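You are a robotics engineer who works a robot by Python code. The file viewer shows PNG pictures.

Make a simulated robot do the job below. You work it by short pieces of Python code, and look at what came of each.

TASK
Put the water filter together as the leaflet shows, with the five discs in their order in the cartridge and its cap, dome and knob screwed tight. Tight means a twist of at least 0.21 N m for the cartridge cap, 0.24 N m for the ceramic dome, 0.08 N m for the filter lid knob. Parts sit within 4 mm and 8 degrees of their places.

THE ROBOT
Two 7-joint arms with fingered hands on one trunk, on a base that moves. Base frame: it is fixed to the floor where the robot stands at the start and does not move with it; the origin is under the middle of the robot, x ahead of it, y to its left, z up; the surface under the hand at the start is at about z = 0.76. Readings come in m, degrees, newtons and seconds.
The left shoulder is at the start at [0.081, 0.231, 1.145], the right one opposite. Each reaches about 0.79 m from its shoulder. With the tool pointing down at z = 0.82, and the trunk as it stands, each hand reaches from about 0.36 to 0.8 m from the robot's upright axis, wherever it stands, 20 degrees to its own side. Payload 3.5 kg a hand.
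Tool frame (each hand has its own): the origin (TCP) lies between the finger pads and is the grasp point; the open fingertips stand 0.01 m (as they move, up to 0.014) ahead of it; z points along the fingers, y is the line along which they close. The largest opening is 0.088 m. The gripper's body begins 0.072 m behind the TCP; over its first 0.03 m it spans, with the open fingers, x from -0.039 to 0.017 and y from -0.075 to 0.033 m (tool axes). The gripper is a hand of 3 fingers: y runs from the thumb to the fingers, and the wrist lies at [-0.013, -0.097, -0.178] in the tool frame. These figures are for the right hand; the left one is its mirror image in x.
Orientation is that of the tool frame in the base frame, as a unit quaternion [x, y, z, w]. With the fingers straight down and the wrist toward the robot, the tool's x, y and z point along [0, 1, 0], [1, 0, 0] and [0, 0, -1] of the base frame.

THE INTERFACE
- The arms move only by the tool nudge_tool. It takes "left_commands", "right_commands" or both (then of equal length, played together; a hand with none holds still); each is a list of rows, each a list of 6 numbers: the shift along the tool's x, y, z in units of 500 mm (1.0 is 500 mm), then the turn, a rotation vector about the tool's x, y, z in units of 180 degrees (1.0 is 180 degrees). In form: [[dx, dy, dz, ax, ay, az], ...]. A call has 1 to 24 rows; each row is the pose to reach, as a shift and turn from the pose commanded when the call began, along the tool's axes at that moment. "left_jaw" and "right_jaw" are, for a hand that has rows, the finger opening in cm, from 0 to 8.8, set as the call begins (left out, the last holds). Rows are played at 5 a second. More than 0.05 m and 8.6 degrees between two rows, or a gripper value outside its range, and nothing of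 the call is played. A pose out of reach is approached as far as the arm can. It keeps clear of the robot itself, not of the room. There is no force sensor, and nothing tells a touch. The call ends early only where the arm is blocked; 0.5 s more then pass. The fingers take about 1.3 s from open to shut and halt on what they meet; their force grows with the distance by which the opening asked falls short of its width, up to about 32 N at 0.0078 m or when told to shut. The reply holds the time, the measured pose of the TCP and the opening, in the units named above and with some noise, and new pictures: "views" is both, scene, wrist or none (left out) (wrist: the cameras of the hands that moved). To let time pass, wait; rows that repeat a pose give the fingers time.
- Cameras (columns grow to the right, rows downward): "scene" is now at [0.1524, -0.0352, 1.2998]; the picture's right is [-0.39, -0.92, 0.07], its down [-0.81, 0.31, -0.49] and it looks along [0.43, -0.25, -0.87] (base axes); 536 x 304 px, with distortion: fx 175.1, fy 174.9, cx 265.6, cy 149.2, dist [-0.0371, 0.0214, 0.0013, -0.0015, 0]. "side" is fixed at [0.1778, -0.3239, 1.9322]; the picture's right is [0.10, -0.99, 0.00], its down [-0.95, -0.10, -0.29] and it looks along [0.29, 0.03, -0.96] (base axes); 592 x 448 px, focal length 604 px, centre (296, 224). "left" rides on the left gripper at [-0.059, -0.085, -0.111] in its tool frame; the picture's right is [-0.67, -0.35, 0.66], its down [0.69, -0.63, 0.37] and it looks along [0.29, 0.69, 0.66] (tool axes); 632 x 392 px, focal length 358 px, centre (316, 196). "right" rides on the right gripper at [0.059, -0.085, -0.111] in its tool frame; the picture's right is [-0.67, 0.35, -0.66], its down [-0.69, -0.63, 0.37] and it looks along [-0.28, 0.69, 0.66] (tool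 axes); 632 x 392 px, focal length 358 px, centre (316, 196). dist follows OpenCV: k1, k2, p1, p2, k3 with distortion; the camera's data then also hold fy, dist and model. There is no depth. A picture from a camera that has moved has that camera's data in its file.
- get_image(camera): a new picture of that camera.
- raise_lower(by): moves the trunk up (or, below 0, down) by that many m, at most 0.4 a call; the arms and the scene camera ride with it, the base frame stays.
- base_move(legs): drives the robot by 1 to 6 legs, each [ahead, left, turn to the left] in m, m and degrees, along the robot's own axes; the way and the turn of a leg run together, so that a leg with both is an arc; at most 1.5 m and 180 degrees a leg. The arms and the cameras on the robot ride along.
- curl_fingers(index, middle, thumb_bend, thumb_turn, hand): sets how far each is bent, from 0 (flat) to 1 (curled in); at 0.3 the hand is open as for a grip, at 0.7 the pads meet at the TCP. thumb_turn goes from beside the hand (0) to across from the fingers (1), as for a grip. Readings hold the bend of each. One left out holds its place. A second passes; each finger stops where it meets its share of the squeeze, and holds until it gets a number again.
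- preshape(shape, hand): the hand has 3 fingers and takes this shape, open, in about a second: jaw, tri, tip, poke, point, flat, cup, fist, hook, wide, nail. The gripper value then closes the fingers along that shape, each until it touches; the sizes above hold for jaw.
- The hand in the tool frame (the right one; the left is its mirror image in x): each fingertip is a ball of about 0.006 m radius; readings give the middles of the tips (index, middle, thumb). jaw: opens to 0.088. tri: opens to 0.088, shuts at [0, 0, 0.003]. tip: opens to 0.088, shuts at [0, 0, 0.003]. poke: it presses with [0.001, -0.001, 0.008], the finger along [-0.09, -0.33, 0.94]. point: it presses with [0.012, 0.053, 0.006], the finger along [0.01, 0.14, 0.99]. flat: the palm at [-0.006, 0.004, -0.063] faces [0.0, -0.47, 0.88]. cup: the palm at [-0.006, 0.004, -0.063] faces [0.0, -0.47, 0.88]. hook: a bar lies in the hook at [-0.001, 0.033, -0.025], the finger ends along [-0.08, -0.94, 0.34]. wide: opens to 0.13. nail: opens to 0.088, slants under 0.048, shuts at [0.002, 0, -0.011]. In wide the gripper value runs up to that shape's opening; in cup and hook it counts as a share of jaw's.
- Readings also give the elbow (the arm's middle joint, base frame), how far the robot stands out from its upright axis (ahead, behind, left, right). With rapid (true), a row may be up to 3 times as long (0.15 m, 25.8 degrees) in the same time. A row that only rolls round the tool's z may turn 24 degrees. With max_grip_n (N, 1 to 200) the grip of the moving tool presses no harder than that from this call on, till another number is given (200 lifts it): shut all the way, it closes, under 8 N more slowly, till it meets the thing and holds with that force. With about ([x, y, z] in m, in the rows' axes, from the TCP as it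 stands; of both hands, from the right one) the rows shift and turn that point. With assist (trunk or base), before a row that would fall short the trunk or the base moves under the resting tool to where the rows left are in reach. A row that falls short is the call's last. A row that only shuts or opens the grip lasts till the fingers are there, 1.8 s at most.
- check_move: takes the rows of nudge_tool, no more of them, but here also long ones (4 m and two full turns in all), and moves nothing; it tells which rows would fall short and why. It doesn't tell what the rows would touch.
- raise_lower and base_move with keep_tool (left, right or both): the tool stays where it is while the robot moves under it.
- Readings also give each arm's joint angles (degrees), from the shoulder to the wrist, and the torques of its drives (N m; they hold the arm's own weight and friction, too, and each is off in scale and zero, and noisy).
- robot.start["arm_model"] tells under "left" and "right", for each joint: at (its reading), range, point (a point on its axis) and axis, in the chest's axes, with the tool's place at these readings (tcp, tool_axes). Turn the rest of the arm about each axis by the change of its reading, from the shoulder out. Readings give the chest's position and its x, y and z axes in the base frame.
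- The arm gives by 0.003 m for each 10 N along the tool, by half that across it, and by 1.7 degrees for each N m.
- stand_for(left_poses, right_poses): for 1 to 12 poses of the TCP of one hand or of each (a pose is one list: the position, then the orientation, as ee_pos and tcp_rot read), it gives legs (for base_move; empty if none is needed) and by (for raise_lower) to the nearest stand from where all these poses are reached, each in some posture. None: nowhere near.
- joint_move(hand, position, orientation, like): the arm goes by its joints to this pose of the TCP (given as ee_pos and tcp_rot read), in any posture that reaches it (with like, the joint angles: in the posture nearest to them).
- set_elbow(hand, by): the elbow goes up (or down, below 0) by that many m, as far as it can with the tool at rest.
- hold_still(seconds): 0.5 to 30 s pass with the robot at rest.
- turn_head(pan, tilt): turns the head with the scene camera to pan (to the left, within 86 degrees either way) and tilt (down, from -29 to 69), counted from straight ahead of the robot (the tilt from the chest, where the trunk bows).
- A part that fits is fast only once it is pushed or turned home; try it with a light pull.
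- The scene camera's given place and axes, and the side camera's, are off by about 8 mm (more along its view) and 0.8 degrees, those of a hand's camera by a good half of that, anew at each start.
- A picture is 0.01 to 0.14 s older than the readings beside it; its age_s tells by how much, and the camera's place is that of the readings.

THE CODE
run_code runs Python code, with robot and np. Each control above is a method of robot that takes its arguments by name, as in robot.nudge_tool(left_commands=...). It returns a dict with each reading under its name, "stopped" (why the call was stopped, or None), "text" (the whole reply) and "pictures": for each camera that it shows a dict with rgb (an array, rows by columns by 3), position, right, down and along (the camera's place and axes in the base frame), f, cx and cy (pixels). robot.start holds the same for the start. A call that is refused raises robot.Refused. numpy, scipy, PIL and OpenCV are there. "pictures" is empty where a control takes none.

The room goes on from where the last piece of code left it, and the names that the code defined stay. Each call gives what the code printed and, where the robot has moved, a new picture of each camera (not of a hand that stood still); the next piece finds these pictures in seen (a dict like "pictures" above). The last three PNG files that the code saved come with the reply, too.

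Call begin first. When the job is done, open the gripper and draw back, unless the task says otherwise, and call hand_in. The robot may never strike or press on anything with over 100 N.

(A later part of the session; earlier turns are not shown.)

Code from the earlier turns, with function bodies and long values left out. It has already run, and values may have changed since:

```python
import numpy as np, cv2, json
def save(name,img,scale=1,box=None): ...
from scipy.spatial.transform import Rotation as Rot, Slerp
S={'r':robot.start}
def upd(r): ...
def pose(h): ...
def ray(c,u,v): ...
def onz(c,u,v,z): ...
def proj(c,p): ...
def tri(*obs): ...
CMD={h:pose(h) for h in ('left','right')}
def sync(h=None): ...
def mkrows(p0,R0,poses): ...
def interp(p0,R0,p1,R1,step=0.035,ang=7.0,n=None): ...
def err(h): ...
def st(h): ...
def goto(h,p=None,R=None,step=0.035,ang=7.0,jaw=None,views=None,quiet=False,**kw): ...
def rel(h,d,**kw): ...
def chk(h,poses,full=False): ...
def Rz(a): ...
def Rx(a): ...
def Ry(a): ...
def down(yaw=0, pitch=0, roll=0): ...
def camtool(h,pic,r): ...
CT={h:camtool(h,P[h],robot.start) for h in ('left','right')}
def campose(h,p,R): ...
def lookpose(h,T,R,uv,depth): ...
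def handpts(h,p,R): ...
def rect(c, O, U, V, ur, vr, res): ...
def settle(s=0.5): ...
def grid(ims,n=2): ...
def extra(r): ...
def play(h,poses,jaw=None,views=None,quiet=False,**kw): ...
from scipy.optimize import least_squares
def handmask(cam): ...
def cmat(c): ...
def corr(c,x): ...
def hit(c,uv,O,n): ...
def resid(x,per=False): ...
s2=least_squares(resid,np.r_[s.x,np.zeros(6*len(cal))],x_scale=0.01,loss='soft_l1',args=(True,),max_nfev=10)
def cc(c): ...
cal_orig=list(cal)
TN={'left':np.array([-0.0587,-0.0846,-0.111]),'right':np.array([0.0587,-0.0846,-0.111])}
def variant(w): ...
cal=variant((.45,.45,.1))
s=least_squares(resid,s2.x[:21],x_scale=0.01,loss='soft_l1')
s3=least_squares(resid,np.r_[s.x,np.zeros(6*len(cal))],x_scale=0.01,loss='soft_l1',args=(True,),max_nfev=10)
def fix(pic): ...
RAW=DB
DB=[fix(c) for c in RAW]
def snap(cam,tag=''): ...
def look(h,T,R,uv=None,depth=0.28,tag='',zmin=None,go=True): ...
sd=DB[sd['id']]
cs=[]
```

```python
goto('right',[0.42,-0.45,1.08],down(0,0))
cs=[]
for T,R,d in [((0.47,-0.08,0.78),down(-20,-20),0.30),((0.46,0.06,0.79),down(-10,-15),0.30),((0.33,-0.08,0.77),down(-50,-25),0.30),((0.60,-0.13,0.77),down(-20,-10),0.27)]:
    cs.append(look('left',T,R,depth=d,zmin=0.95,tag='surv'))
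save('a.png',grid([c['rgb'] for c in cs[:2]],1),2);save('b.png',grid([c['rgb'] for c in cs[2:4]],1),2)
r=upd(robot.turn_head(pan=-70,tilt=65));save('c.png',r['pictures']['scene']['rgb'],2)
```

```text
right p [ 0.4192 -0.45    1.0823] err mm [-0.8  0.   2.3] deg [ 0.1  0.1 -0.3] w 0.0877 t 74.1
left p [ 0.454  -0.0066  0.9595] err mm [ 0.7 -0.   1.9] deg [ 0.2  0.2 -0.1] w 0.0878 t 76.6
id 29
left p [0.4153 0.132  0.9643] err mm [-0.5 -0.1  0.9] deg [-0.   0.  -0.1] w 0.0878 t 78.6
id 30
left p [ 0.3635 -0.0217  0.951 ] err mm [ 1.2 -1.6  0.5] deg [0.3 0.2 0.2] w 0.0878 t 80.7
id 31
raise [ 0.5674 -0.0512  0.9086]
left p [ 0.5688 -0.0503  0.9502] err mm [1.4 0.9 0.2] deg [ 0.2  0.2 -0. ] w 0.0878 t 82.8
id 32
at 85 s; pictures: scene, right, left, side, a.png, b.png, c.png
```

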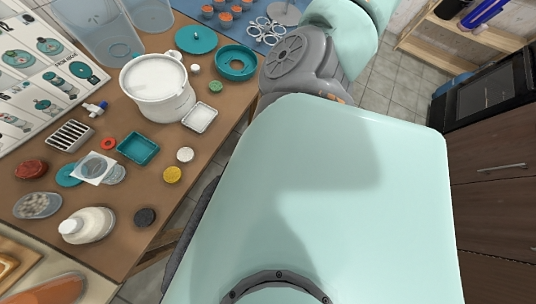

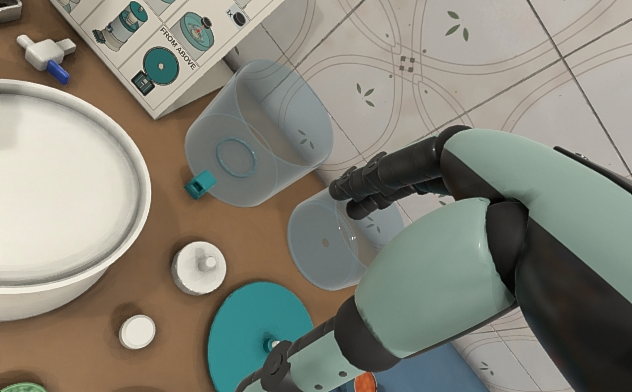

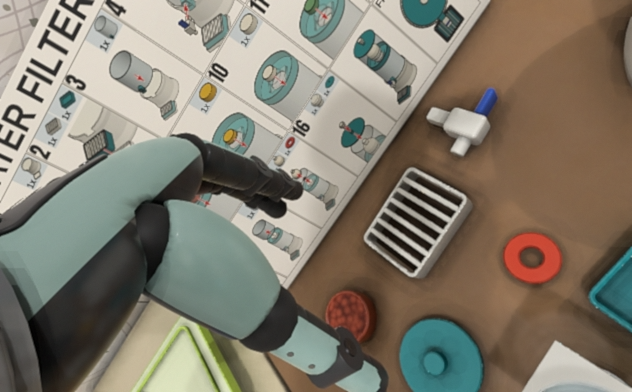

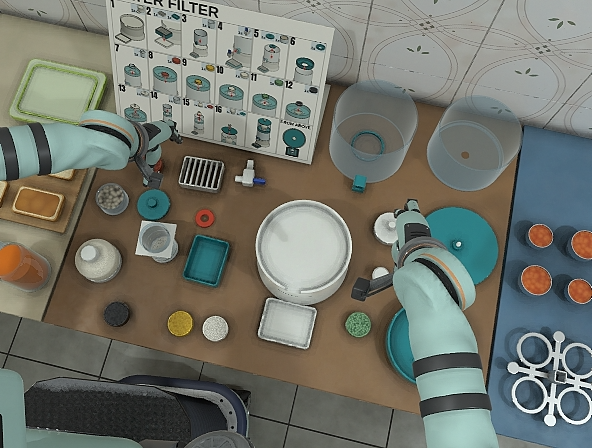

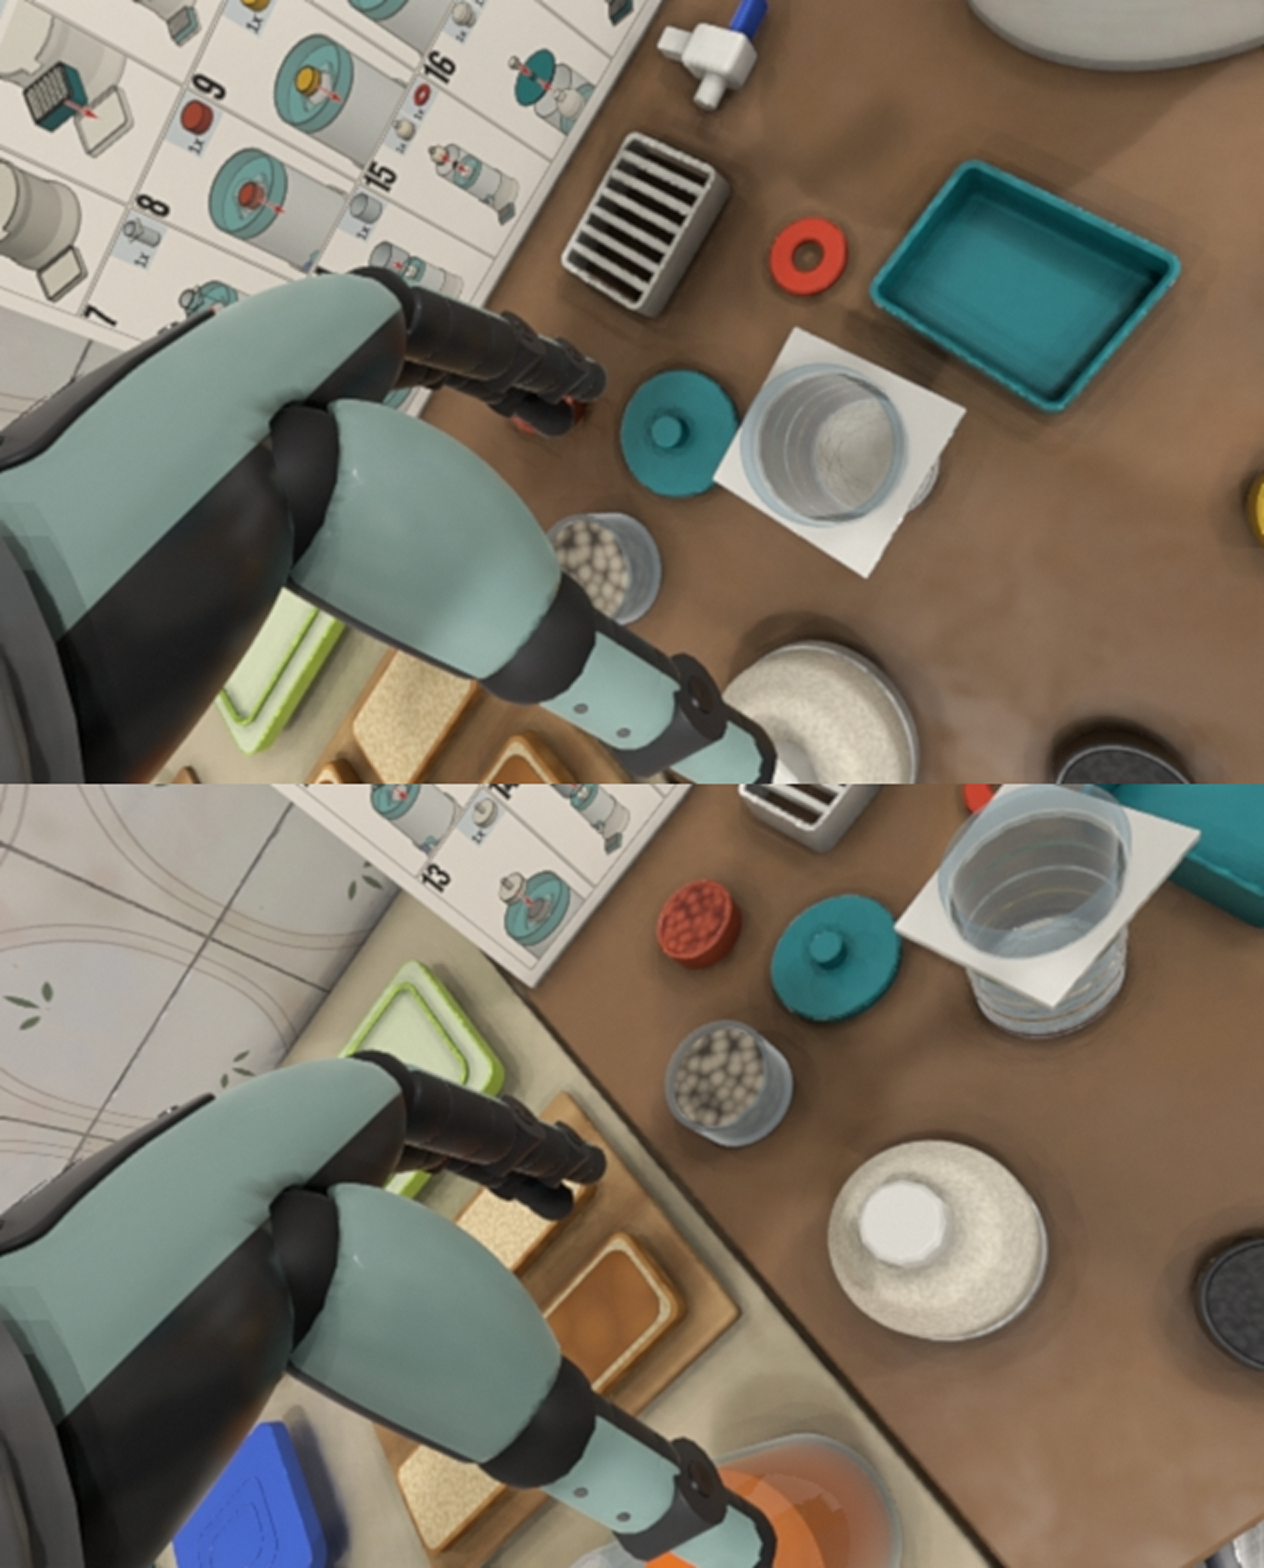

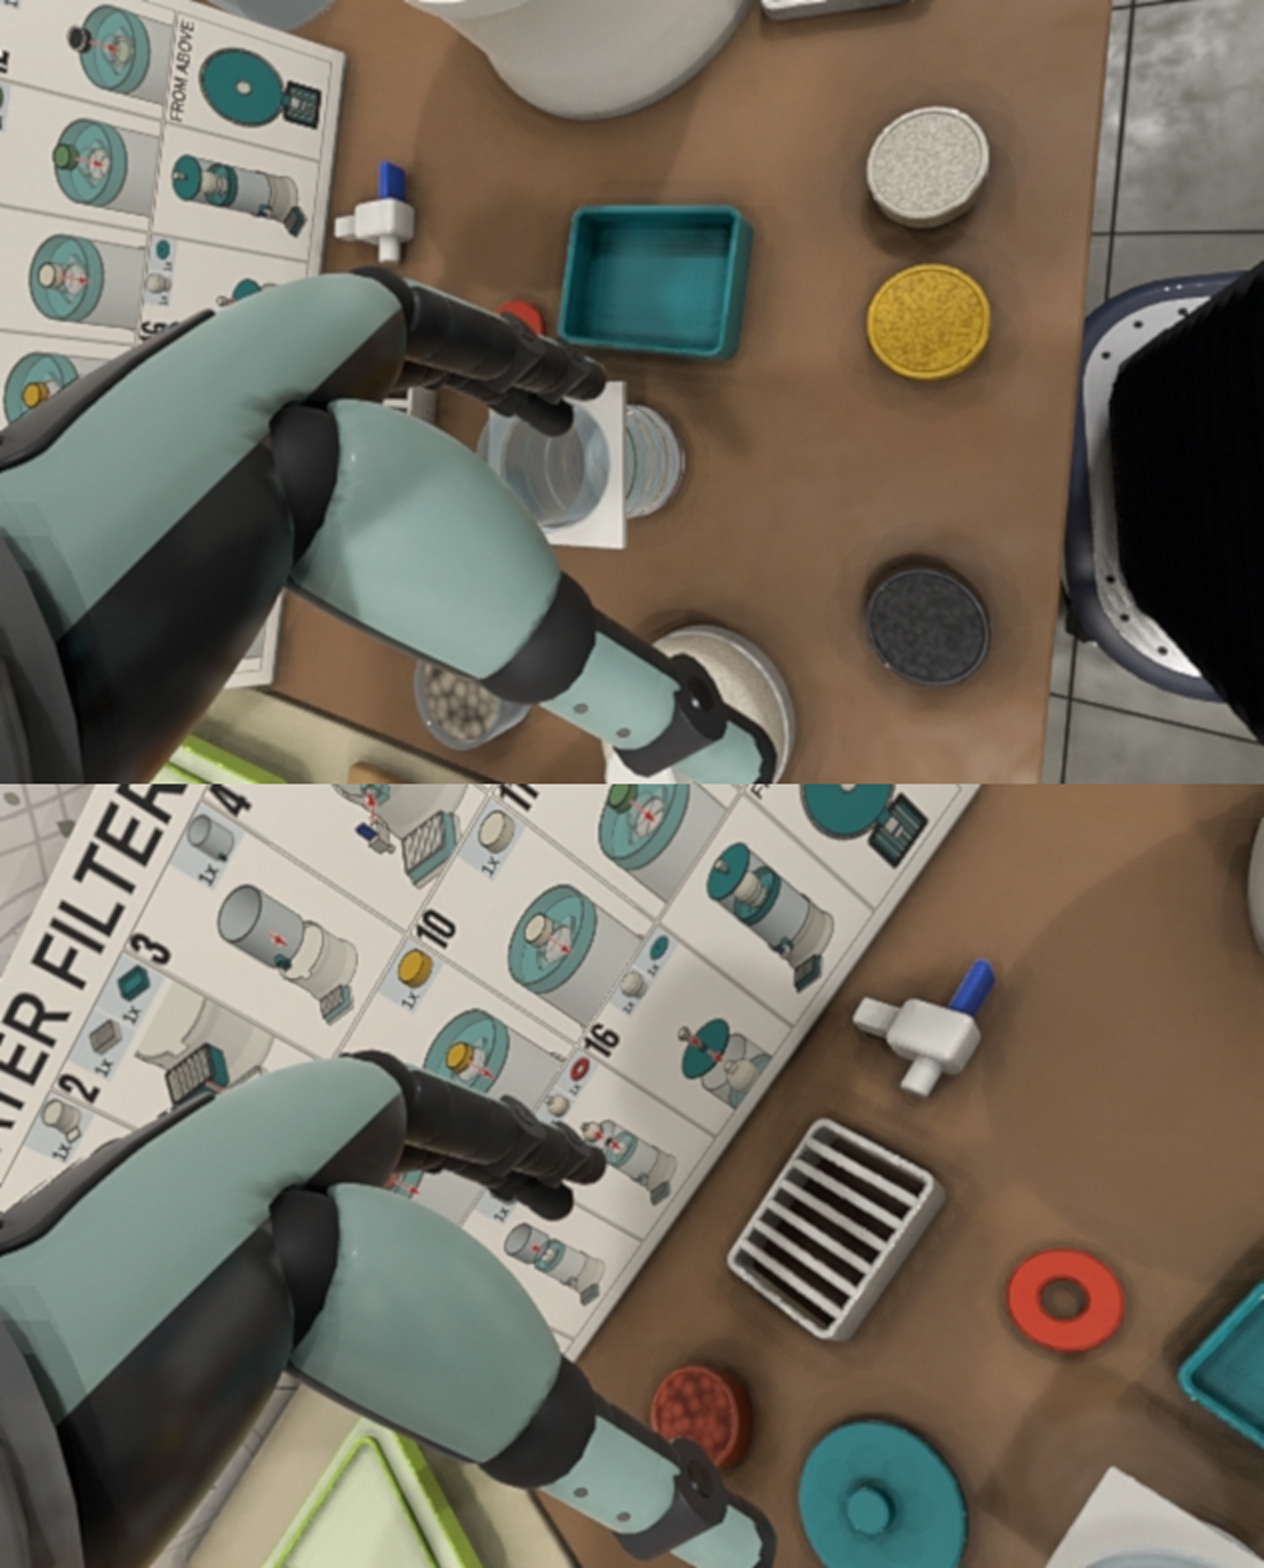

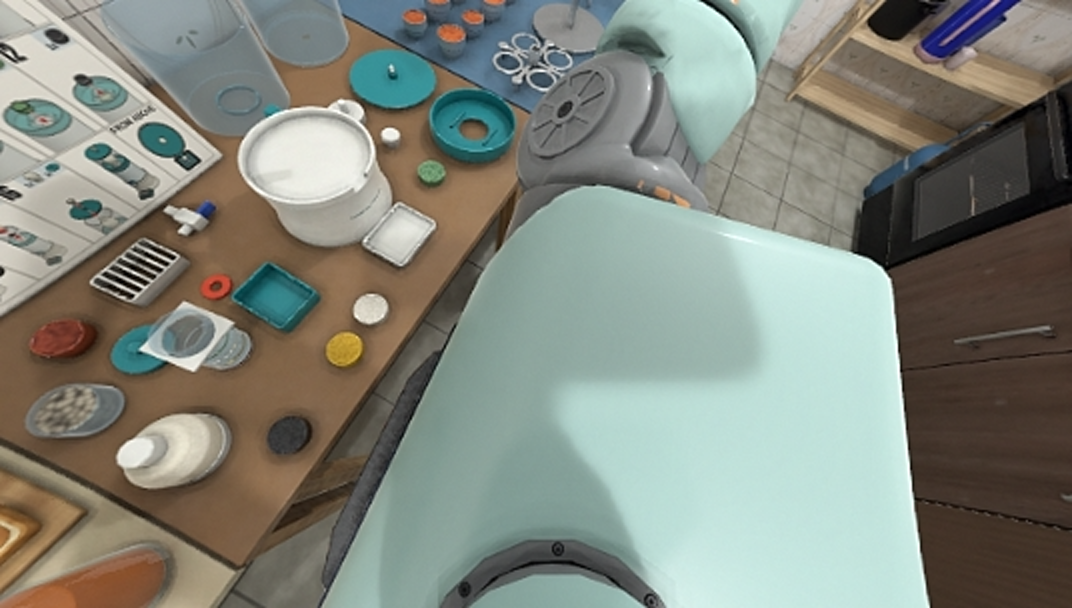

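```python
from scipy.ndimage import map_coordinates, gaussian_filter
def circ(q,n=72,a0=0,a1=360):
    t=np.radians(np.linspace(a0,a1,n,endpoint=False));return np.c_[q[0]+q[3]*np.cos(t),q[1]+q[3]*np.sin(t),np.full(n,q[2])]
def fitc(obs,init,fixz=None,fixr=None):
    def full(x):
        q=np.array(x,float)
        if fixz is not None:q[2]=fixz
        if fixr is not None:q[3]=fixr
        return q
    def f(x):
        q=full(x);out=[]
        for c,pts in obs:
            uv=proj(c,circ(q,360));
            w=0.5 if c['cam']=='side' else 1
            for p_ in pts:
                k=np.argmin(np.linalg.norm(uv-p_,axis=1));t=uv[(k+1)%360]-uv[k-1];t/=np.linalg.norm(t)
                out.append(w*((p_[0]-uv[k,0])*t[1]-(p_[1]-uv[k,1])*t[0]))
        return np.r_[out,(np.array(x)-init)*1.0]
    s=least_squares(f,init,x_scale=0.01,loss='soft_l1',diff_step=1e-4)
    return full(s.x),float(np.sqrt(np.mean(s.fun**2)))
def edges(c,P3,w=2.5,closed=True,thr=3):
    uv=proj(c,P3);img=c.setdefault('sm',gaussian_filter(c['rgb'].astype(float),(0.7,0.7,0)))
    t=np.roll(uv,-1,0)-np.roll(uv,1,0)
    if not closed: t[0]=uv[1]-uv[0];t[-1]=uv[-1]-uv[-2]
    t/=np.linalg.norm(t,axis=1)[:,None];n=np.c_[t[:,1],-t[:,0]]
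    ss=np.arange(-w-0.5,w+0.51,0.25);out=[];H,W=img.shape[:2]
    m=c.get('mask',handmask(c['cam']) if c['cam'] in TN else None)
    for p_,n_ in zip(uv,n):
        if not(4<p_[0]<W-4 and 4<p_[1]<H-4): continue
        if m is not None and m[int(p_[1]),int(p_[0])]==0: continue
        xy=p_+ss[:,None]*n_
        pr=np.stack([map_coordinates(img[...,k],[xy[:,1],xy[:,0]],order=1,mode='nearest') for k in range(3)],1)
        g=np.linalg.norm(pr[4:]-pr[:-4],axis=1);k=np.argmax(g)
        if g[k]<thr or k==0 or k==len(g)-1: continue
        out.append(p_+ss[k+2]*n_)
    return np.array(out)
def refc(cams,q,w=2.0,it=2,a0=0,a1=360,**kw):
    for _ in range(it):
        obs=[(c,edges(c,circ(q,40,a0,a1),w,closed=(a1-a0==360))) for c in cams];obs=[o for o in obs if len(o[1])]
        q,e=fitc(obs,q,**kw)
    return q,round(e,2),[len(o[1]) for o in obs]
def ov(c,curves,box=None,scale=3,pad=25,size=None):
    uvs=[np.atleast_2d(proj(c,k)) for k in curves]
    H,W=c['rgb'].shape[:2]
    if box is None:
        a=np.vstack(uvs);box=[int(max(0,a[:,0].min()-pad)),int(max(0,a[:,1].min()-pad)),int(min(W,a[:,0].max()+pad)),int(min(H,a[:,1].max()+pad))]
    x0,y0,x1,y1=box
    if size: scale=size/max(x1-x0,y1-y0)
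    im=cv2.resize(c['rgb'][y0:y1,x0:x1],None,fx=scale,fy=scale,interpolation=cv2.INTER_CUBIC).copy()
    cols=[(255,0,0),(0,200,0),(0,0,255),(255,0,255),(255,160,0),(0,255,255)]
    for i,uv in enumerate(uvs):
        for p_ in uv: cv2.circle(im,(int(round((p_[0]+0.5-x0)*scale-0.5)),int(round((p_[1]+0.5-y0)*scale-0.5))),1,cols[i%6],-1)
    if size:
        o=np.zeros((size,size,3),np.uint8);o[:min(size,im.shape[0]),:min(size,im.shape[1])]=im[:size,:size];return o
    return im
def px(pts,s=2,off=0): return (np.array(pts,float)-[0,off]+0.5)/s-0.5
D=DB;M={}
def S25(p): return px(p,2.5)
def A(p): return px(p,2)
def B(p): return px(p,2,784)
items={
'base_rim':([(D[27],A([(410,58),(645,280),(440,470),(226,225),(540,105),(300,95),(590,420)])),(D[28],B([(430,810),(674,1060),(520,1212),(280,950),(560,860),(330,845),(630,1175)])),(sd,S25([(760,500),(880,615),(640,615),(760,733)]))],[0.45,-0.31,0.88,0.085]),
'lt_top':([(D[23],A([(360,65),(588,290),(470,373),(262,130),(490,120),(310,270)])),(D[27],A([(995,150),(900,230),(810,70)])),(sd,S25([(940,200),(1044,295),(835,290),(940,392)]))],[0.71,-0.42,0.9,0.08]),
'lt_bot':([(D[23],A([(148,335),(330,495),(240,475),(400,478)])),(D[27],A([(666,170),(770,298)])),(sd,S25([(920,457),(824,365),(1017,375)]))],[0.71,-0.42,0.765,0.08]),
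'lt_ring':([(D[23],A([(255,340),(305,298),(383,365),(335,411)])),(D[27],A([(722,180),(750,147),(797,205),(770,238)])),(sd,S25([(878,365),(920,326),(962,365),(920,403)]))],[0.71,-0.42,0.77,0.035]),
'ut_top':([(D[24],B([(410,930),(610,1130),(510,1230),(312,1020),(540,985),(380,1165)])),(D[25],A([(900,110),(800,212),(648,20),(700,150)])),(sd,S25([(1205,238),(1305,330),(1100,325),(1200,425)]))],[0.71,-0.62,0.9,0.08]),
'ut_bot':([(D[24],B([(230,1140),(395,1298),(290,1258)])),(D[25],A([(546,120),(690,280),(590,225)])),(sd,S25([(1068,385),(1168,477)]))],[0.71,-0.62,0.765,0.08]),
'lid':([(D[25],A([(460,250),(628,410),(470,582),(300,410)])),(D[26],B([(392,850),(565,1026),(670,920)])),(sd,S25([(1140,517),(1245,618),(1145,719),(1036,618)]))],[0.515,-0.61,0.775,0.085]),
'collar_rim':([(D[26],B([(360,1015),(563,1200),(365,1388),(172,1200)])),(D[25],A([(140,560),(350,760),(280,605)]))],[0.325,-0.57,0.8,0.085]),
'collar_hole':([(D[26],B([(380,1142),(441,1205),(378,1263),(314,1205)])),(D[25],A([(120,696),(200,760),(30,750)]))],[0.325,-0.57,0.775,0.03]),
'cap_top':([(D[25],A([(178,195),(250,132),(342,205),(265,272)])),(D[23],A([(170,617),(253,685),(58,720)])),(sd,S25([(935,570),(976,532),(1017,570)]))],[0.54,-0.48,0.785,0.032]),
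}
for k,(obs,init) in items.items():
    q,e=fitc(obs,np.array(init));M[k]=q;print(k,q,round(e,2))
print('ut hole',tri((D[24],*B([(385,1162)])[0]),(D[25],*A([(667,153)])[0]),(D[23],*A([(581,580)])[0]),(sd,*S25([(1163,387)])[0])))
print('lid stud top',tri((D[24],*B([(224,1541)])[0]),(D[25],*A([(496,407)])[0]),(D[26],*B([(561,862)])[0])))
print('cap stem top',tri((D[23],*A([(179,692)])[0]),(D[25],*A([(266,181)])[0]),(sd,*S25([(981,562)])[0])))
print('knob top',tri((D[25],*A([(62,362)])[0]),(D[26],*B([(211,873)])[0]),(D[27],*A([(595,524)])[0]),(D[28],*B([(628,1286)])[0])))
print('green top',tri((D[27],*A([(427,636)])[0]),(D[28],*B([(481,1411)])[0]),(sd,*S25([(896,811)])[0])))
```

```text
base_rim [ 0.4641 -0.3124  0.8681  0.0876] 0.55
lt_top [ 0.7152 -0.4233  0.9029  0.0776] 0.55
lt_bot [ 0.7135 -0.4225  0.7674  0.0784] 0.48
lt_ring [ 0.7161 -0.4227  0.7707  0.0346] 0.3
ut_top [ 0.7222 -0.6284  0.8733  0.0794] 0.78
ut_bot [ 0.7191 -0.627   0.7735  0.0819] 0.21
lid [ 0.5188 -0.6122  0.7681  0.0832] 0.17
collar_rim [ 0.3226 -0.5634  0.7959  0.0806] 0.31
collar_hole [ 0.3229 -0.5637  0.7673  0.0285] 0.13
cap_top [ 0.5438 -0.4789  0.7707  0.0323] 0.18
ut hole (array([ 0.719 , -0.6268,  0.7671]), [0.0005, 0.0005, 0.0005, 0.0008])
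lid stud top (array([ 0.5183, -0.6118,  0.7902]), [0.0004, 0.0005, 0.0003])
cap stem top (array([ 0.5429, -0.4785,  0.7948]), [0.0006, 0.0003, 0.0007])
knob top (array([ 0.443 , -0.4645,  0.7822]), [0.0003, 0.0002, 0.001, 0.0006])
green top (array([ 0.3445, -0.428 ,  0.7745]), [0.0007, 0.0006, 0.0006])
at 85 s; pictures: none, as the robot has not moved
```

```python
def TP(*o):
    p,e=tri(*[(c,*uv[0]) for c,uv in o]);return p,max(e)
items={
'washer':([(D[29],A([(810,218),(847,250),(805,293),(769,260)])),(D[32],B([(1062,1250),(1124,1300),(1068,1351),(1007,1300)]))],[0.525,-0.108,0.765,0.018]),
'washer_in':([(D[29],A([(809,240),(824,255),(806,272),(792,258)])),(D[32],B([(1062,1277),(1090,1300),(1065,1322),(1038,1300)]))],[0.525,-0.108,0.765,0.008]),
'slid':([(D[29],A([(685,369),(620,435),(675,496),(735,405)])),(D[30],B([(850,895),(900,945),(825,1020),(771,975)])),(D[32],B([(870,1421),(966,1520),(799,1500)]))],[0.545,0,0.77,0.031]),
'cart_top':([(D[29],A([(742,440),(818,364),(908,445),(828,526)])),(D[30],B([(938,890),(1010,958),(1132,840),(1090,925)])),(sd,S25([(355,597),(392,561),(428,597),(392,632)]))],[0.457,-0.035,0.86,0.026]),
'cup_top':([(D[30],B([(666,1085),(725,1020),(768,1070),(705,1130)])),(D[29],A([(590,514),(636,570),(610,615)])),(D[31],A([(415,690),(465,750)]))],[0.545,0.083,0.80,0.027]),
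'cup_bot':([(D[30],B([(793,1085),(735,1146),(775,1128)])),(D[29],A([(661,565),(640,520),(640,610)]))],[0.545,0.083,0.76,0.027]),
'dome_knob':([(D[30],B([(860,1222),(903,1183),(946,1222),(903,1264)])),(sd,S25([(202,632),(221,614),(240,632),(221,651)]))],[0.42,0.085,0.85,0.014]),
'cream':([(D[31],A([(868,175),(935,106),(990,155),(915,221)])),(sd,S25([(507,821),(538,790),(570,821),(538,853)]))],[0.311,-0.159,0.775,0.023]),
'yellow':([(D[31],A([(867,322),(930,264),(991,320),(925,380)])),(sd,S25([(419,808),(450,777),(482,808),(450,839)]))],[0.314,-0.091,0.775,0.023]),
'black':([(D[31],A([(868,620),(922,567),(988,630),(932,685)])),(sd,S25([(260,785),(291,755),(322,785),(291,815)]))],[0.32,0.031,0.775,0.023]),
'red':([(D[30],B([(657,930),(705,881),(735,910),(690,960)])),(D[32],B([(651,1410),(692,1366),(738,1415)])),(sd,S25([(346,410),(375,383),(404,410)]))],[0.63,0.019,0.775,0.023]),
}
for k,(obs,init) in items.items():
    q,e=fitc(obs,np.array(init));M[k]=q;print(k,q,round(e,2))
print('slid knob',TP((D[29],A([(666,432)])),(D[30],B([(825,945)])),(D[32],B([(868,1510)]))))
print('flange')
for a,b,c in [((795,328),None,(440,562)),((966,409),(1200,831),(435,645)),((867,577),(1054,1006),(338,635)),((715,480),(895,930),None)]:
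    o=[(D[29],A([a]))]
    if b:o.append((D[30],B([b])))
    if c:o.append((sd,S25([c])))
    print(TP(*o))
print('tray')
for a,b,c in [((971,159),(574,206),(576,603)),((1183,264),(741,206),(545,714)),((1057,411),(722,358),(456,692)),((869,293),(556,341),(488,585))]:
    print(TP((D[29],A([a])),(D[31],A([b])),(sd,S25([c]))))
print('grate')
for a,b in [((634,131),(821,1117)),((719,170),(941,1182)),((641,310),(831,1340)),((561,262),(726,1262))]:
    print(TP((D[29],A([a])),(D[32],B([b]))))
print('holder')
for a,b in [((188,343),(200,1125)),((333,495),(370,1278)),((190,618),(232,1417)),((18,455),(28,1248))]:
    print(TP((D[27],A([a])),(D[28],B([b]))))
print('notch');
for a,b in [((264,356),(331,1100)),((322,414),(394,1163))]:
    print(TP((D[27],A([a])),(D[28],B([b]))))
save('a.png',grid([ov(D[29],[circ(M['cart_top']),circ(M['slid']),circ(M['washer']),circ(M['cup_top'])],size=600),ov(D[30],[circ(M['cart_top']),circ(M['slid']),circ(M['dome_knob']),circ(M['cup_top']),circ(M['cup_bot']),circ(M['red'])],size=600),ov(D[23],[circ(M['lt_top']),circ(M['lt_bot']),circ(M['lt_ring'])],size=600),ov(D[24],[circ(M['ut_top']),circ(M['ut_bot'])],size=600)]))
```

```text
washer [ 0.5272 -0.1066  0.7648  0.0188] 0.33
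washer_in [ 0.5273 -0.1068  0.7632  0.0083] 0.36
slid [ 0.5451 -0.0002  0.7677  0.0329] 0.58
cart_top [ 0.4566 -0.0361  0.8438  0.029 ] 0.65
cup_top [0.547  0.0812 0.7893 0.0287] 1.19
cup_bot [0.5493 0.0818 0.7519 0.0286] 0.24
dome_knob [0.4162 0.0833 0.8398 0.0142] 0.16
cream [ 0.3102 -0.159   0.7725  0.0242] 0.28
yellow [ 0.3132 -0.0914  0.7737  0.024 ] 0.21
black [0.3197 0.0337 0.7675 0.0233] 0.29
red [0.6286 0.0197 0.7752 0.0239] 0.51
slid knob (array([ 0.5445, -0.0003,  0.7804]), 0.0007)
flange
(array([ 0.4871, -0.0689,  0.8397]), 0.0003)
(array([ 0.4241, -0.0713,  0.8316]), 0.003)
(array([ 0.4233, -0.003 ,  0.8394]), 0.001)
(array([ 0.4882, -0.0035,  0.8372]), 0.0002)
tray
(array([ 0.4783, -0.1665,  0.7806]), 0.0032)
(array([ 0.3907, -0.153 ,  0.7764]), 0.0017)
(array([ 0.4011, -0.0836,  0.7799]), 0.0018)
(array([ 0.486 , -0.0972,  0.7869]), 0.0021)
grate
(array([ 0.6462, -0.1321,  0.7765]), 0.0007)
(array([ 0.5811, -0.126 ,  0.7846]), 0.0005)
(array([ 0.5904, -0.0475,  0.7776]), 0.0004)
(array([ 0.652, -0.051,  0.778]), 0.0005)
holder
(array([ 0.3812, -0.2501,  0.761 ]), 0.0001)
(array([ 0.3689, -0.3484,  0.7632]), 0.0007)
(array([ 0.2903, -0.3382,  0.7612]), 0.0005)
(array([ 0.3036, -0.242 ,  0.7721]), 0.0008)
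notch
(array([ 0.3821, -0.2863,  0.8646]), 0.0004)
(array([ 0.3803, -0.3158,  0.8597]), 0.0003)
at 85 s; pictures: a.png
```

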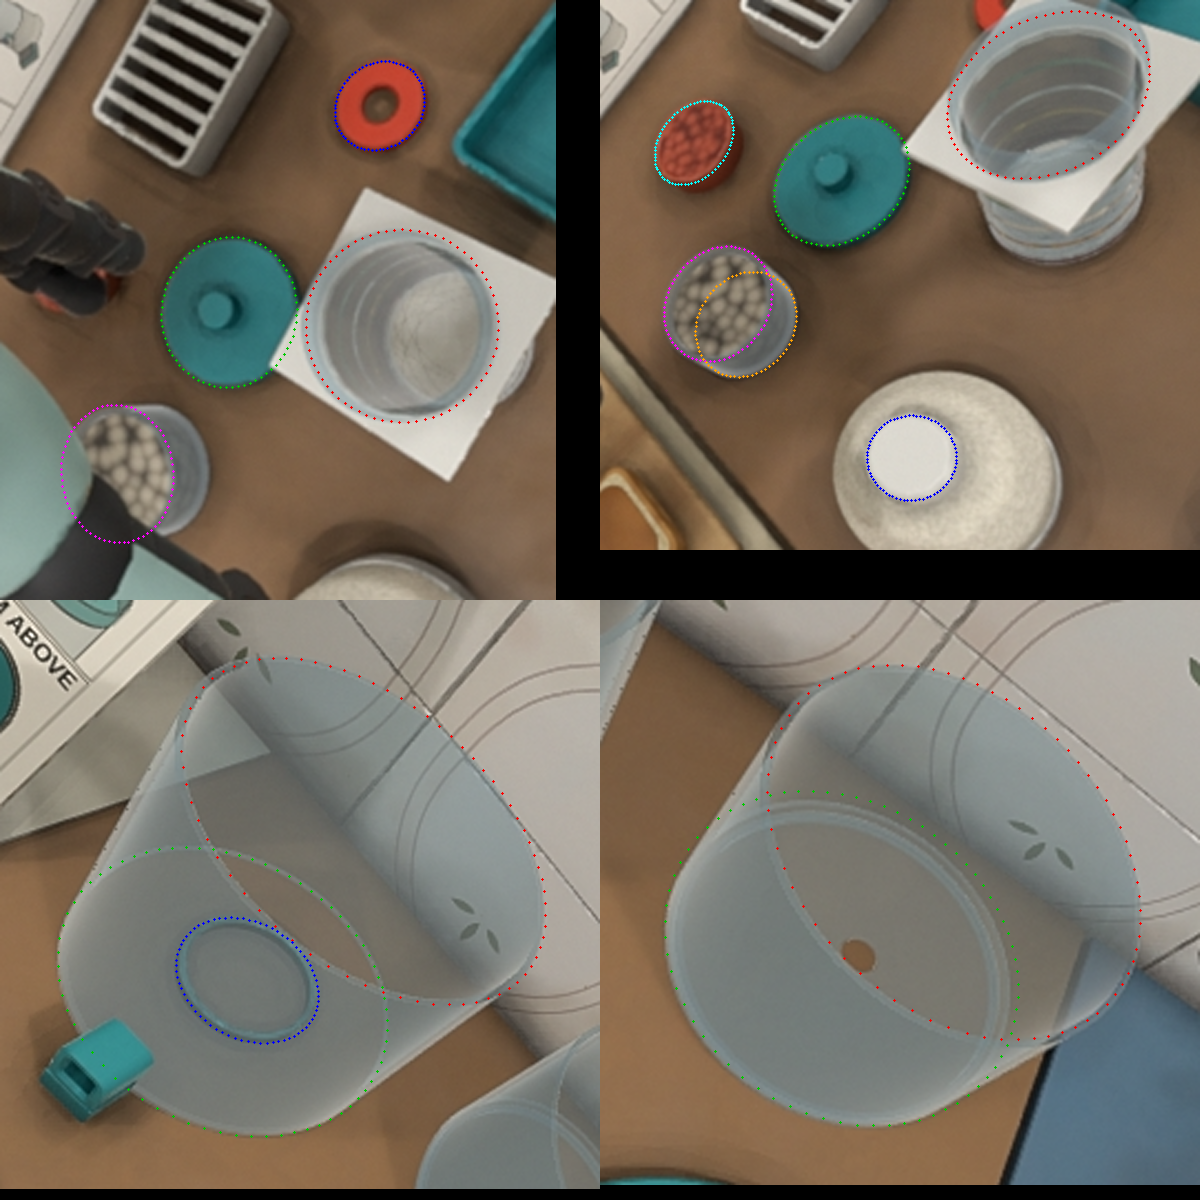

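```python
goto('left',[0.45,0.12,1.08],down(-15,0))
r=upd(robot.base_move(legs=[[-0.05,-0.22,0],[0,0,-7]]));sync();print(extra(r),r['robot x, y, heading'],r['stands out'])
r=upd(robot.turn_head(pan=0,tilt=55))
settle();sync()
c1=look('left',(0.50,-0.10,0.78),down(-20,-15),depth=0.33,zmin=0.95)
c2=look('right',(0.46,-0.42,0.80),down(0,-15),depth=0.36,zmin=0.95)
for k in ['washer','slid','cart_top']: print(k,M[k],refc([c1],M[k],w=3,fixz=M[k][2],fixr=M[k][3]))
for k in ['base_rim','cap_top','lt_ring']: print(k,M[k],refc([c2],M[k],w=3,fixz=M[k][2],fixr=M[k][3]))
save('a.png',grid([ov(c1,[circ(M[k]) for k in ['washer','slid','cart_top','red']],size=700),ov(c2,[circ(M[k]) for k in ['base_rim','cap_top','lt_ring']],size=700)]))
```

```text
left p [0.4502 0.1212 1.0784] err mm [ 0.2  1.2 -1.6] deg [-0.1 -0.1  0. ] w 0.0878 t 86.6
[] [-0.0479, -0.2188, -6.7] [0.517, 0.249, 0.473, 0.555]
left p [ 0.4582 -0.0166  0.9837] err mm [-0.8  0.6  0.1] deg [0.  0.2 0.1] w 0.0878 t 93.1
id 33
right p [ 0.3857 -0.4821  1.0319] err mm [ 1.8  2.3 -0.3] deg [-0.5 -0.2 -0. ] w 0.0877 t 95.7
id 34
washer [ 0.5272 -0.1066  0.7648  0.0188] (array([ 0.5292, -0.1085,  0.7648,  0.0188]), 0.45, [40])
slid [ 0.5451 -0.0002  0.7677  0.0329] (array([ 0.547 , -0.0014,  0.7677,  0.0329]), 0.74, [37])
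cart_top [ 0.4566 -0.0361  0.8438  0.029 ] (array([ 0.4589, -0.0361,  0.8438,  0.029 ]), 1.46, [33])
base_rim [ 0.4641 -0.3124  0.8681  0.0876] (array([ 0.4644, -0.3105,  0.8681,  0.0876]), 0.2, [19])
cap_top [ 0.5438 -0.4789  0.7707  0.0323] (array([ 0.5445, -0.4792,  0.7707,  0.0323]), 0.26, [40])
lt_ring [ 0.7161 -0.4227  0.7707  0.0346] (array([ 0.7149, -0.4223,  0.7707,  0.0346]), 1.56, [38])
at 96 s; pictures: scene, right, left, side, a.png
```

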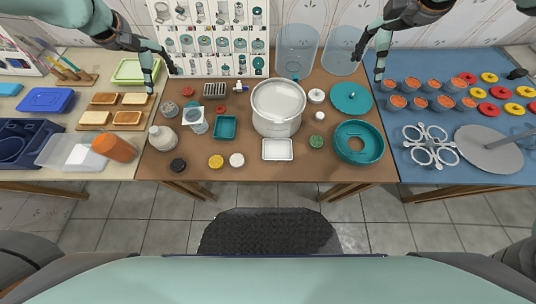

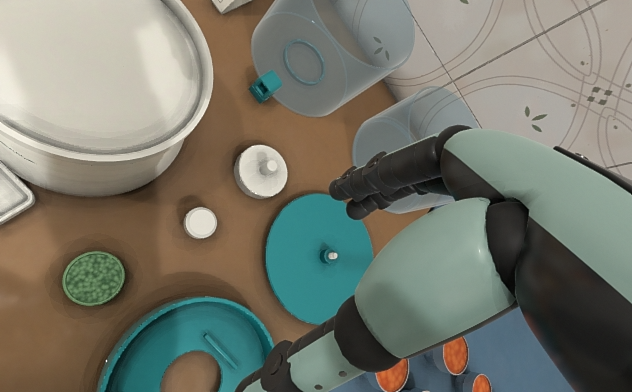

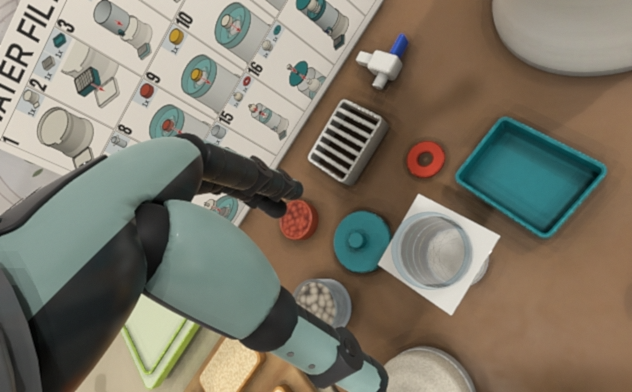

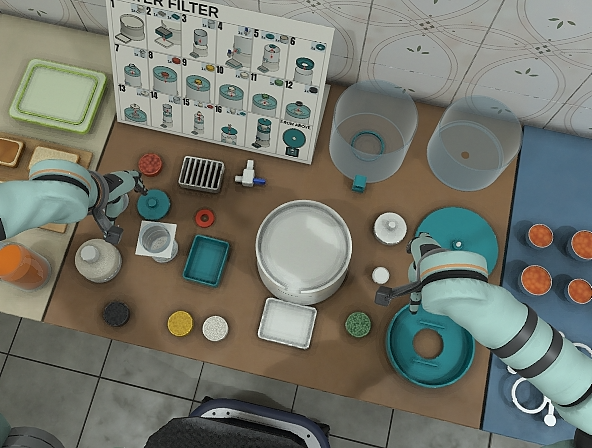

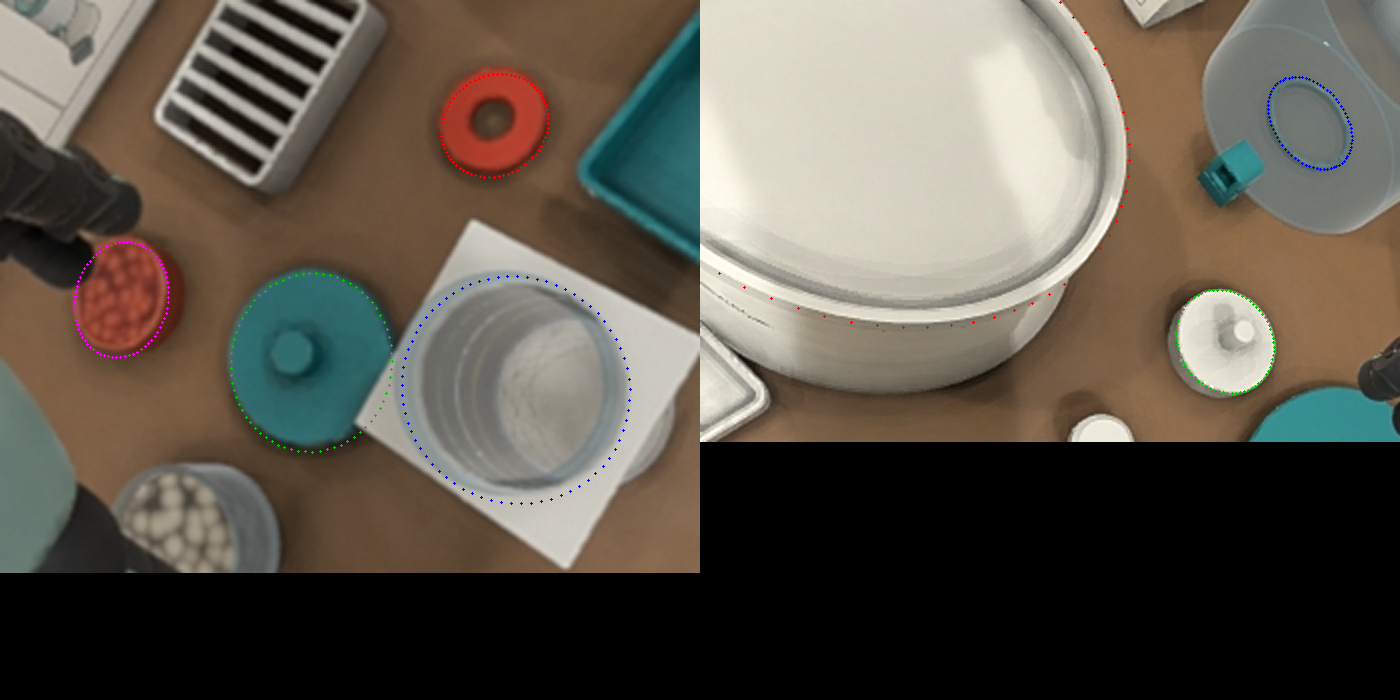

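```python
def rrect(q,n=8,m=0.15):
    cx,cy,z,a,b,yaw=q;t=np.linspace(-1+m*2,1-m*2,n);out=[]
    for e in ([(a,b*s) for s in t],[(-a*s,b) for s in t],[(-a,-b*s) for s in t],[(a*s,-b) for s in t]):
        out.append(np.array([cx,cy,z])+Rz(yaw).apply(np.c_[np.array(e),np.zeros(n)]))
    return out
def fitm(cams,fn,q0,free=None,w=(3,2),prior=None,sel=None,closed=False):
    q=np.array(q0,float);free=list(range(len(q))) if free is None else free
    for ww in w:
        obs=[]
        for ci,c in enumerate(cams):
            for k,P3 in enumerate(fn(q)):
                if sel is not None and not sel(ci,k): continue
                e=edges(c,P3,ww,closed=closed)
                if len(e): obs.append((c,k,e))
        def f(x):
            qq=q.copy();qq[free]=x;cur=fn(qq);out=[]
            for c,k,e in obs:
                uv=proj(c,cur[k]);d=np.linalg.norm(e[:,None]-uv[None],axis=2);i=d.argmin(1)
                i0=np.clip(i-1,0,len(uv)-1);i1=np.clip(i+1,0,len(uv)-1);t=uv[i1]-uv[i0];t/=np.linalg.norm(t,axis=1)[:,None]
                out.append(((e-uv[i])[:,0]*t[:,1]-(e-uv[i])[:,1]*t[:,0])*(0.5 if c['cam']=='side' else 1))
            return np.concatenate(out+[(x-np.array(q0)[free])*0.01])
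        s=least_squares(f,q[free],x_scale='jac',loss='soft_l1',f_scale=0.5);q[free]=s.x
    return q,round(float(np.sqrt(np.mean(s.fun**2))),2),len(s.fun)
goto('right',[0.40,-0.55,1.05],down(0,0))
c3=look('left',(0.44,-0.125,0.77),down(-55,-15),depth=0.25,zmin=0.93)
c4=look('left',(0.335,-0.295,0.77),down(-60,-15),depth=0.28,zmin=0.93)
c5=look('left',(0.335,-0.295,0.77),down(-20,-15),depth=0.28,zmin=0.93)
q=fitm([D[29],D[31],c1,c3],rrect,[0.439,-0.125,0.78,0.044,0.034,-8],w=(4,2,1.5));print(q);M['tray']=q[0]
q=fitm([D[27],D[28],c4,c5],rrect,[0.336,-0.295,0.765,0.039,0.048,-7],w=(4,2,1.5));print(q);M['holder']=q[0]
save('a.png',grid([ov(c,rrect(M['tray']),size=600) for c in (c1,c3)]+[ov(c,rrect(M['holder']),size=600) for c in (c4,c5)]))
```

```text
right p [ 0.3986 -0.5494  1.0506] err mm [-1.4  0.6  0.6] deg [ 0.3 -0.2  0. ] w 0.0877 t 97.2
raise [ 0.4694 -0.0579  0.893 ]
left p [ 0.4685 -0.0572  0.9288] err mm [-0.9  0.7 -1.2] deg [ 0.2 -0.3  0.3] w 0.0878 t 99.2
id 35
raise [ 0.3651 -0.2212  0.9232]
left p [ 0.3653 -0.2208  0.9284] err mm [ 0.2  0.4 -1.6] deg [ 0.3 -0.3  0.2] w 0.0878 t 101.5
id 36
raise [ 0.3106 -0.2191  0.9232]
left p [ 0.311  -0.2178  0.9305] err mm [0.4 1.3 0.5] deg [ 0.1 -0.2  0. ] w 0.0878 t 103.7
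id 37
(array([ 0.4413, -0.126 ,  0.7737,  0.0448,  0.0343, -9.324 ]), 0.55, 108)
(array([ 0.3344, -0.2942,  0.7704,  0.0395,  0.0501, -7.7329]), 0.57, 125)
at 104 s; pictures: scene, right, left, side, a.png
```

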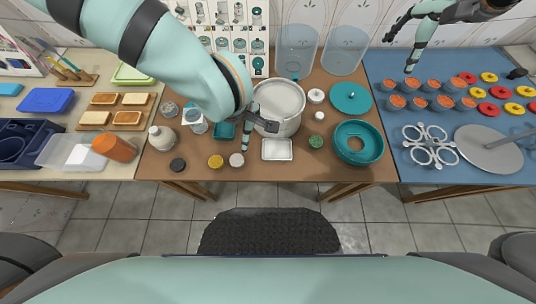

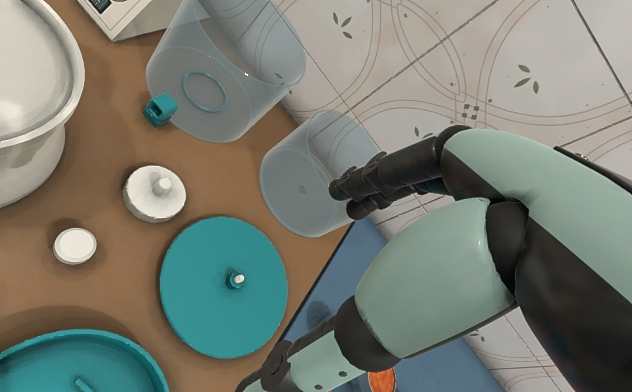

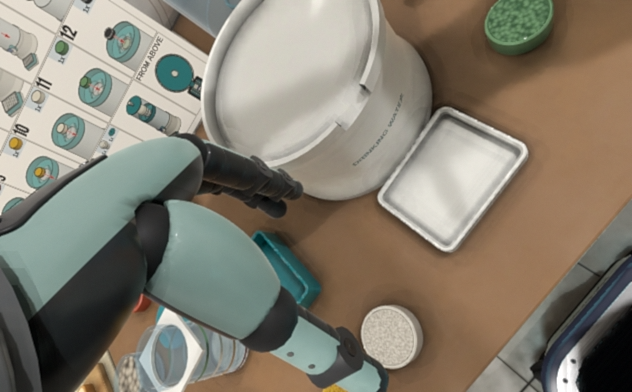

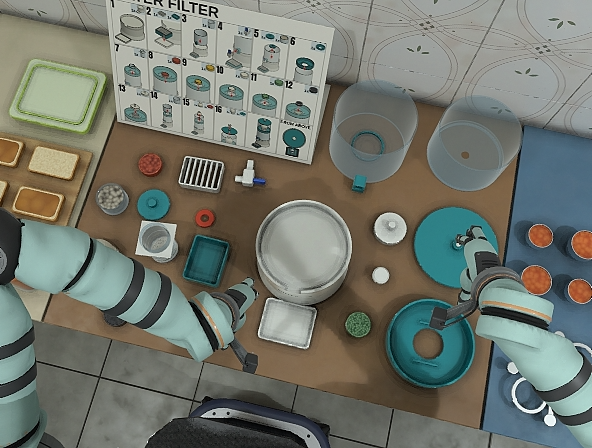

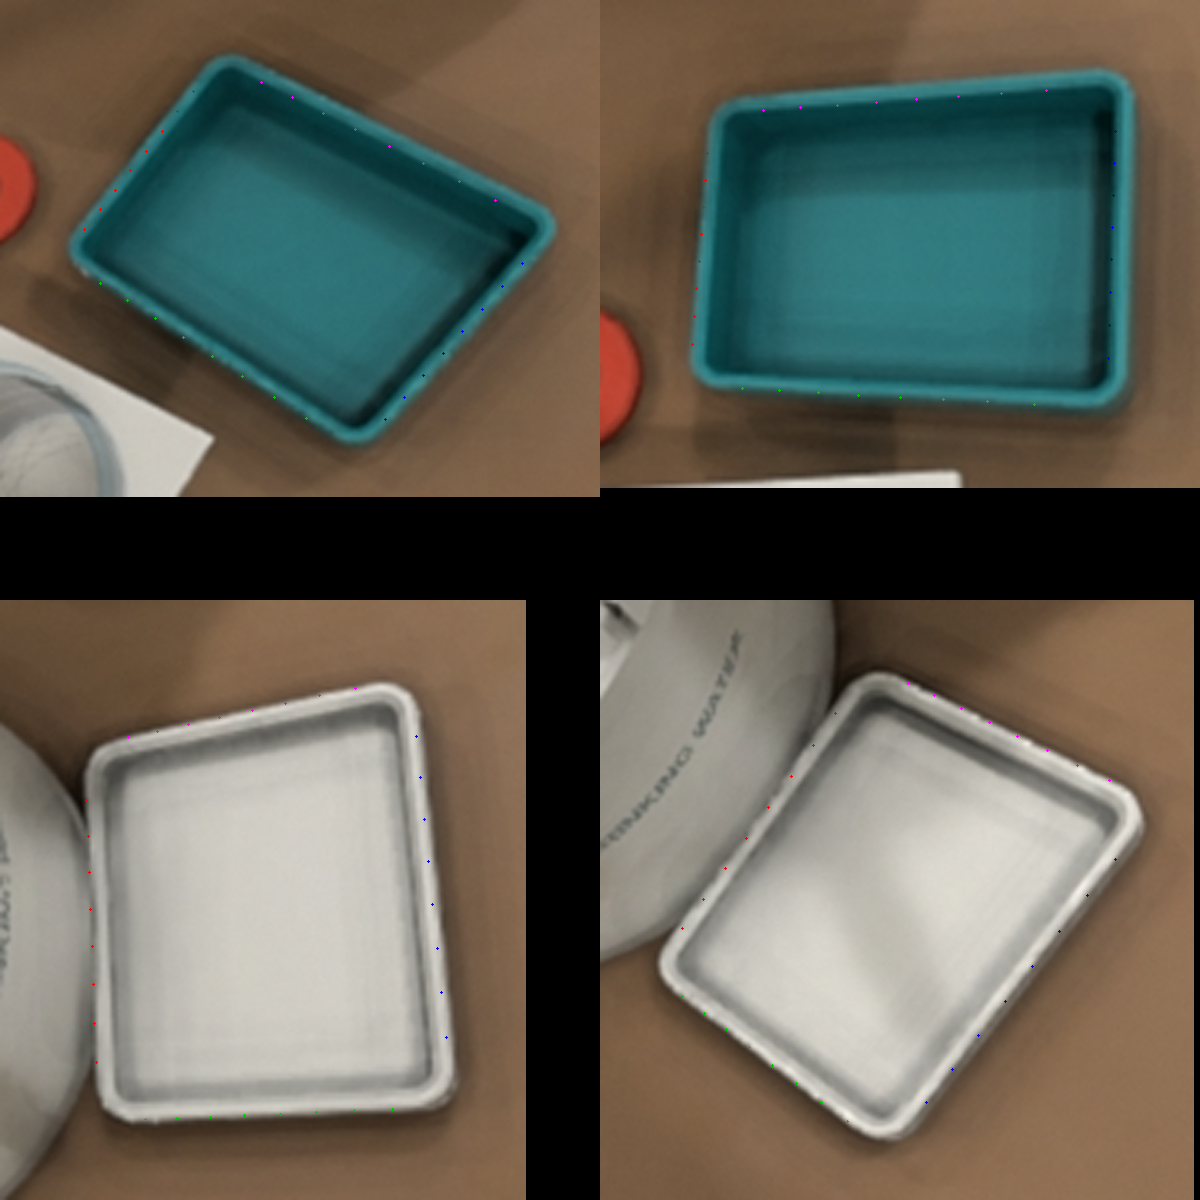

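```python
def ortho(c,O,Uv,Vv,half,size=600,tick=0.01,circles=(),rects=()):
    res=2*half/size
    im=rect(c,O,Uv,Vv,(-half+res/2,half),(-half,half-res/2),res)[:size,:size].copy()
    o=np.zeros((size,size,3),np.uint8);o[:im.shape[0],:im.shape[1]]=im;im=o
    n=int(half/tick);P_=lambda u,v:(int(round((u+half)/res-0.5)),int(round((half-v)/res-0.5)))
    for i in range(-n,n+1):
        for j in range(-n,n+1):
            cv2.circle(im,P_(i*tick,j*tick),2 if (i==0 or j==0) else 1,(255,0,0) if (i==0 or j==0) else (255,255,0),-1)
    for r_ in circles:
        for a in np.arange(0,360,5): cv2.circle(im,P_(r_*np.cos(np.radians(a)),r_*np.sin(np.radians(a))),1,(255,0,255),-1)
    for a,b in rects: cv2.rectangle(im,P_(-a,b),P_(a,-b),(255,0,255),1)
    cv2.putText(im,str(c.get('id','')),(5,15),0,0.5,(255,255,255),1)
    return im
def top(c,p,half=0.06,yaw=0,size=600,**k):
    # picture up = +x(yawed), picture right = -y(yawed)
    return ortho(c,np.array(p[:3],float),Rz(yaw).apply([0,-1,0]),Rz(yaw).apply([1,0,0]),half,size,**k)
save('a.png',grid([top(c,[0.440,-0.126,0.782],0.06,-9.3,rects=[(0.034,0.044)]) for c in (D[29],D[31],c1,c3)]))
```

```text
at 104 s; pictures: a.png
```

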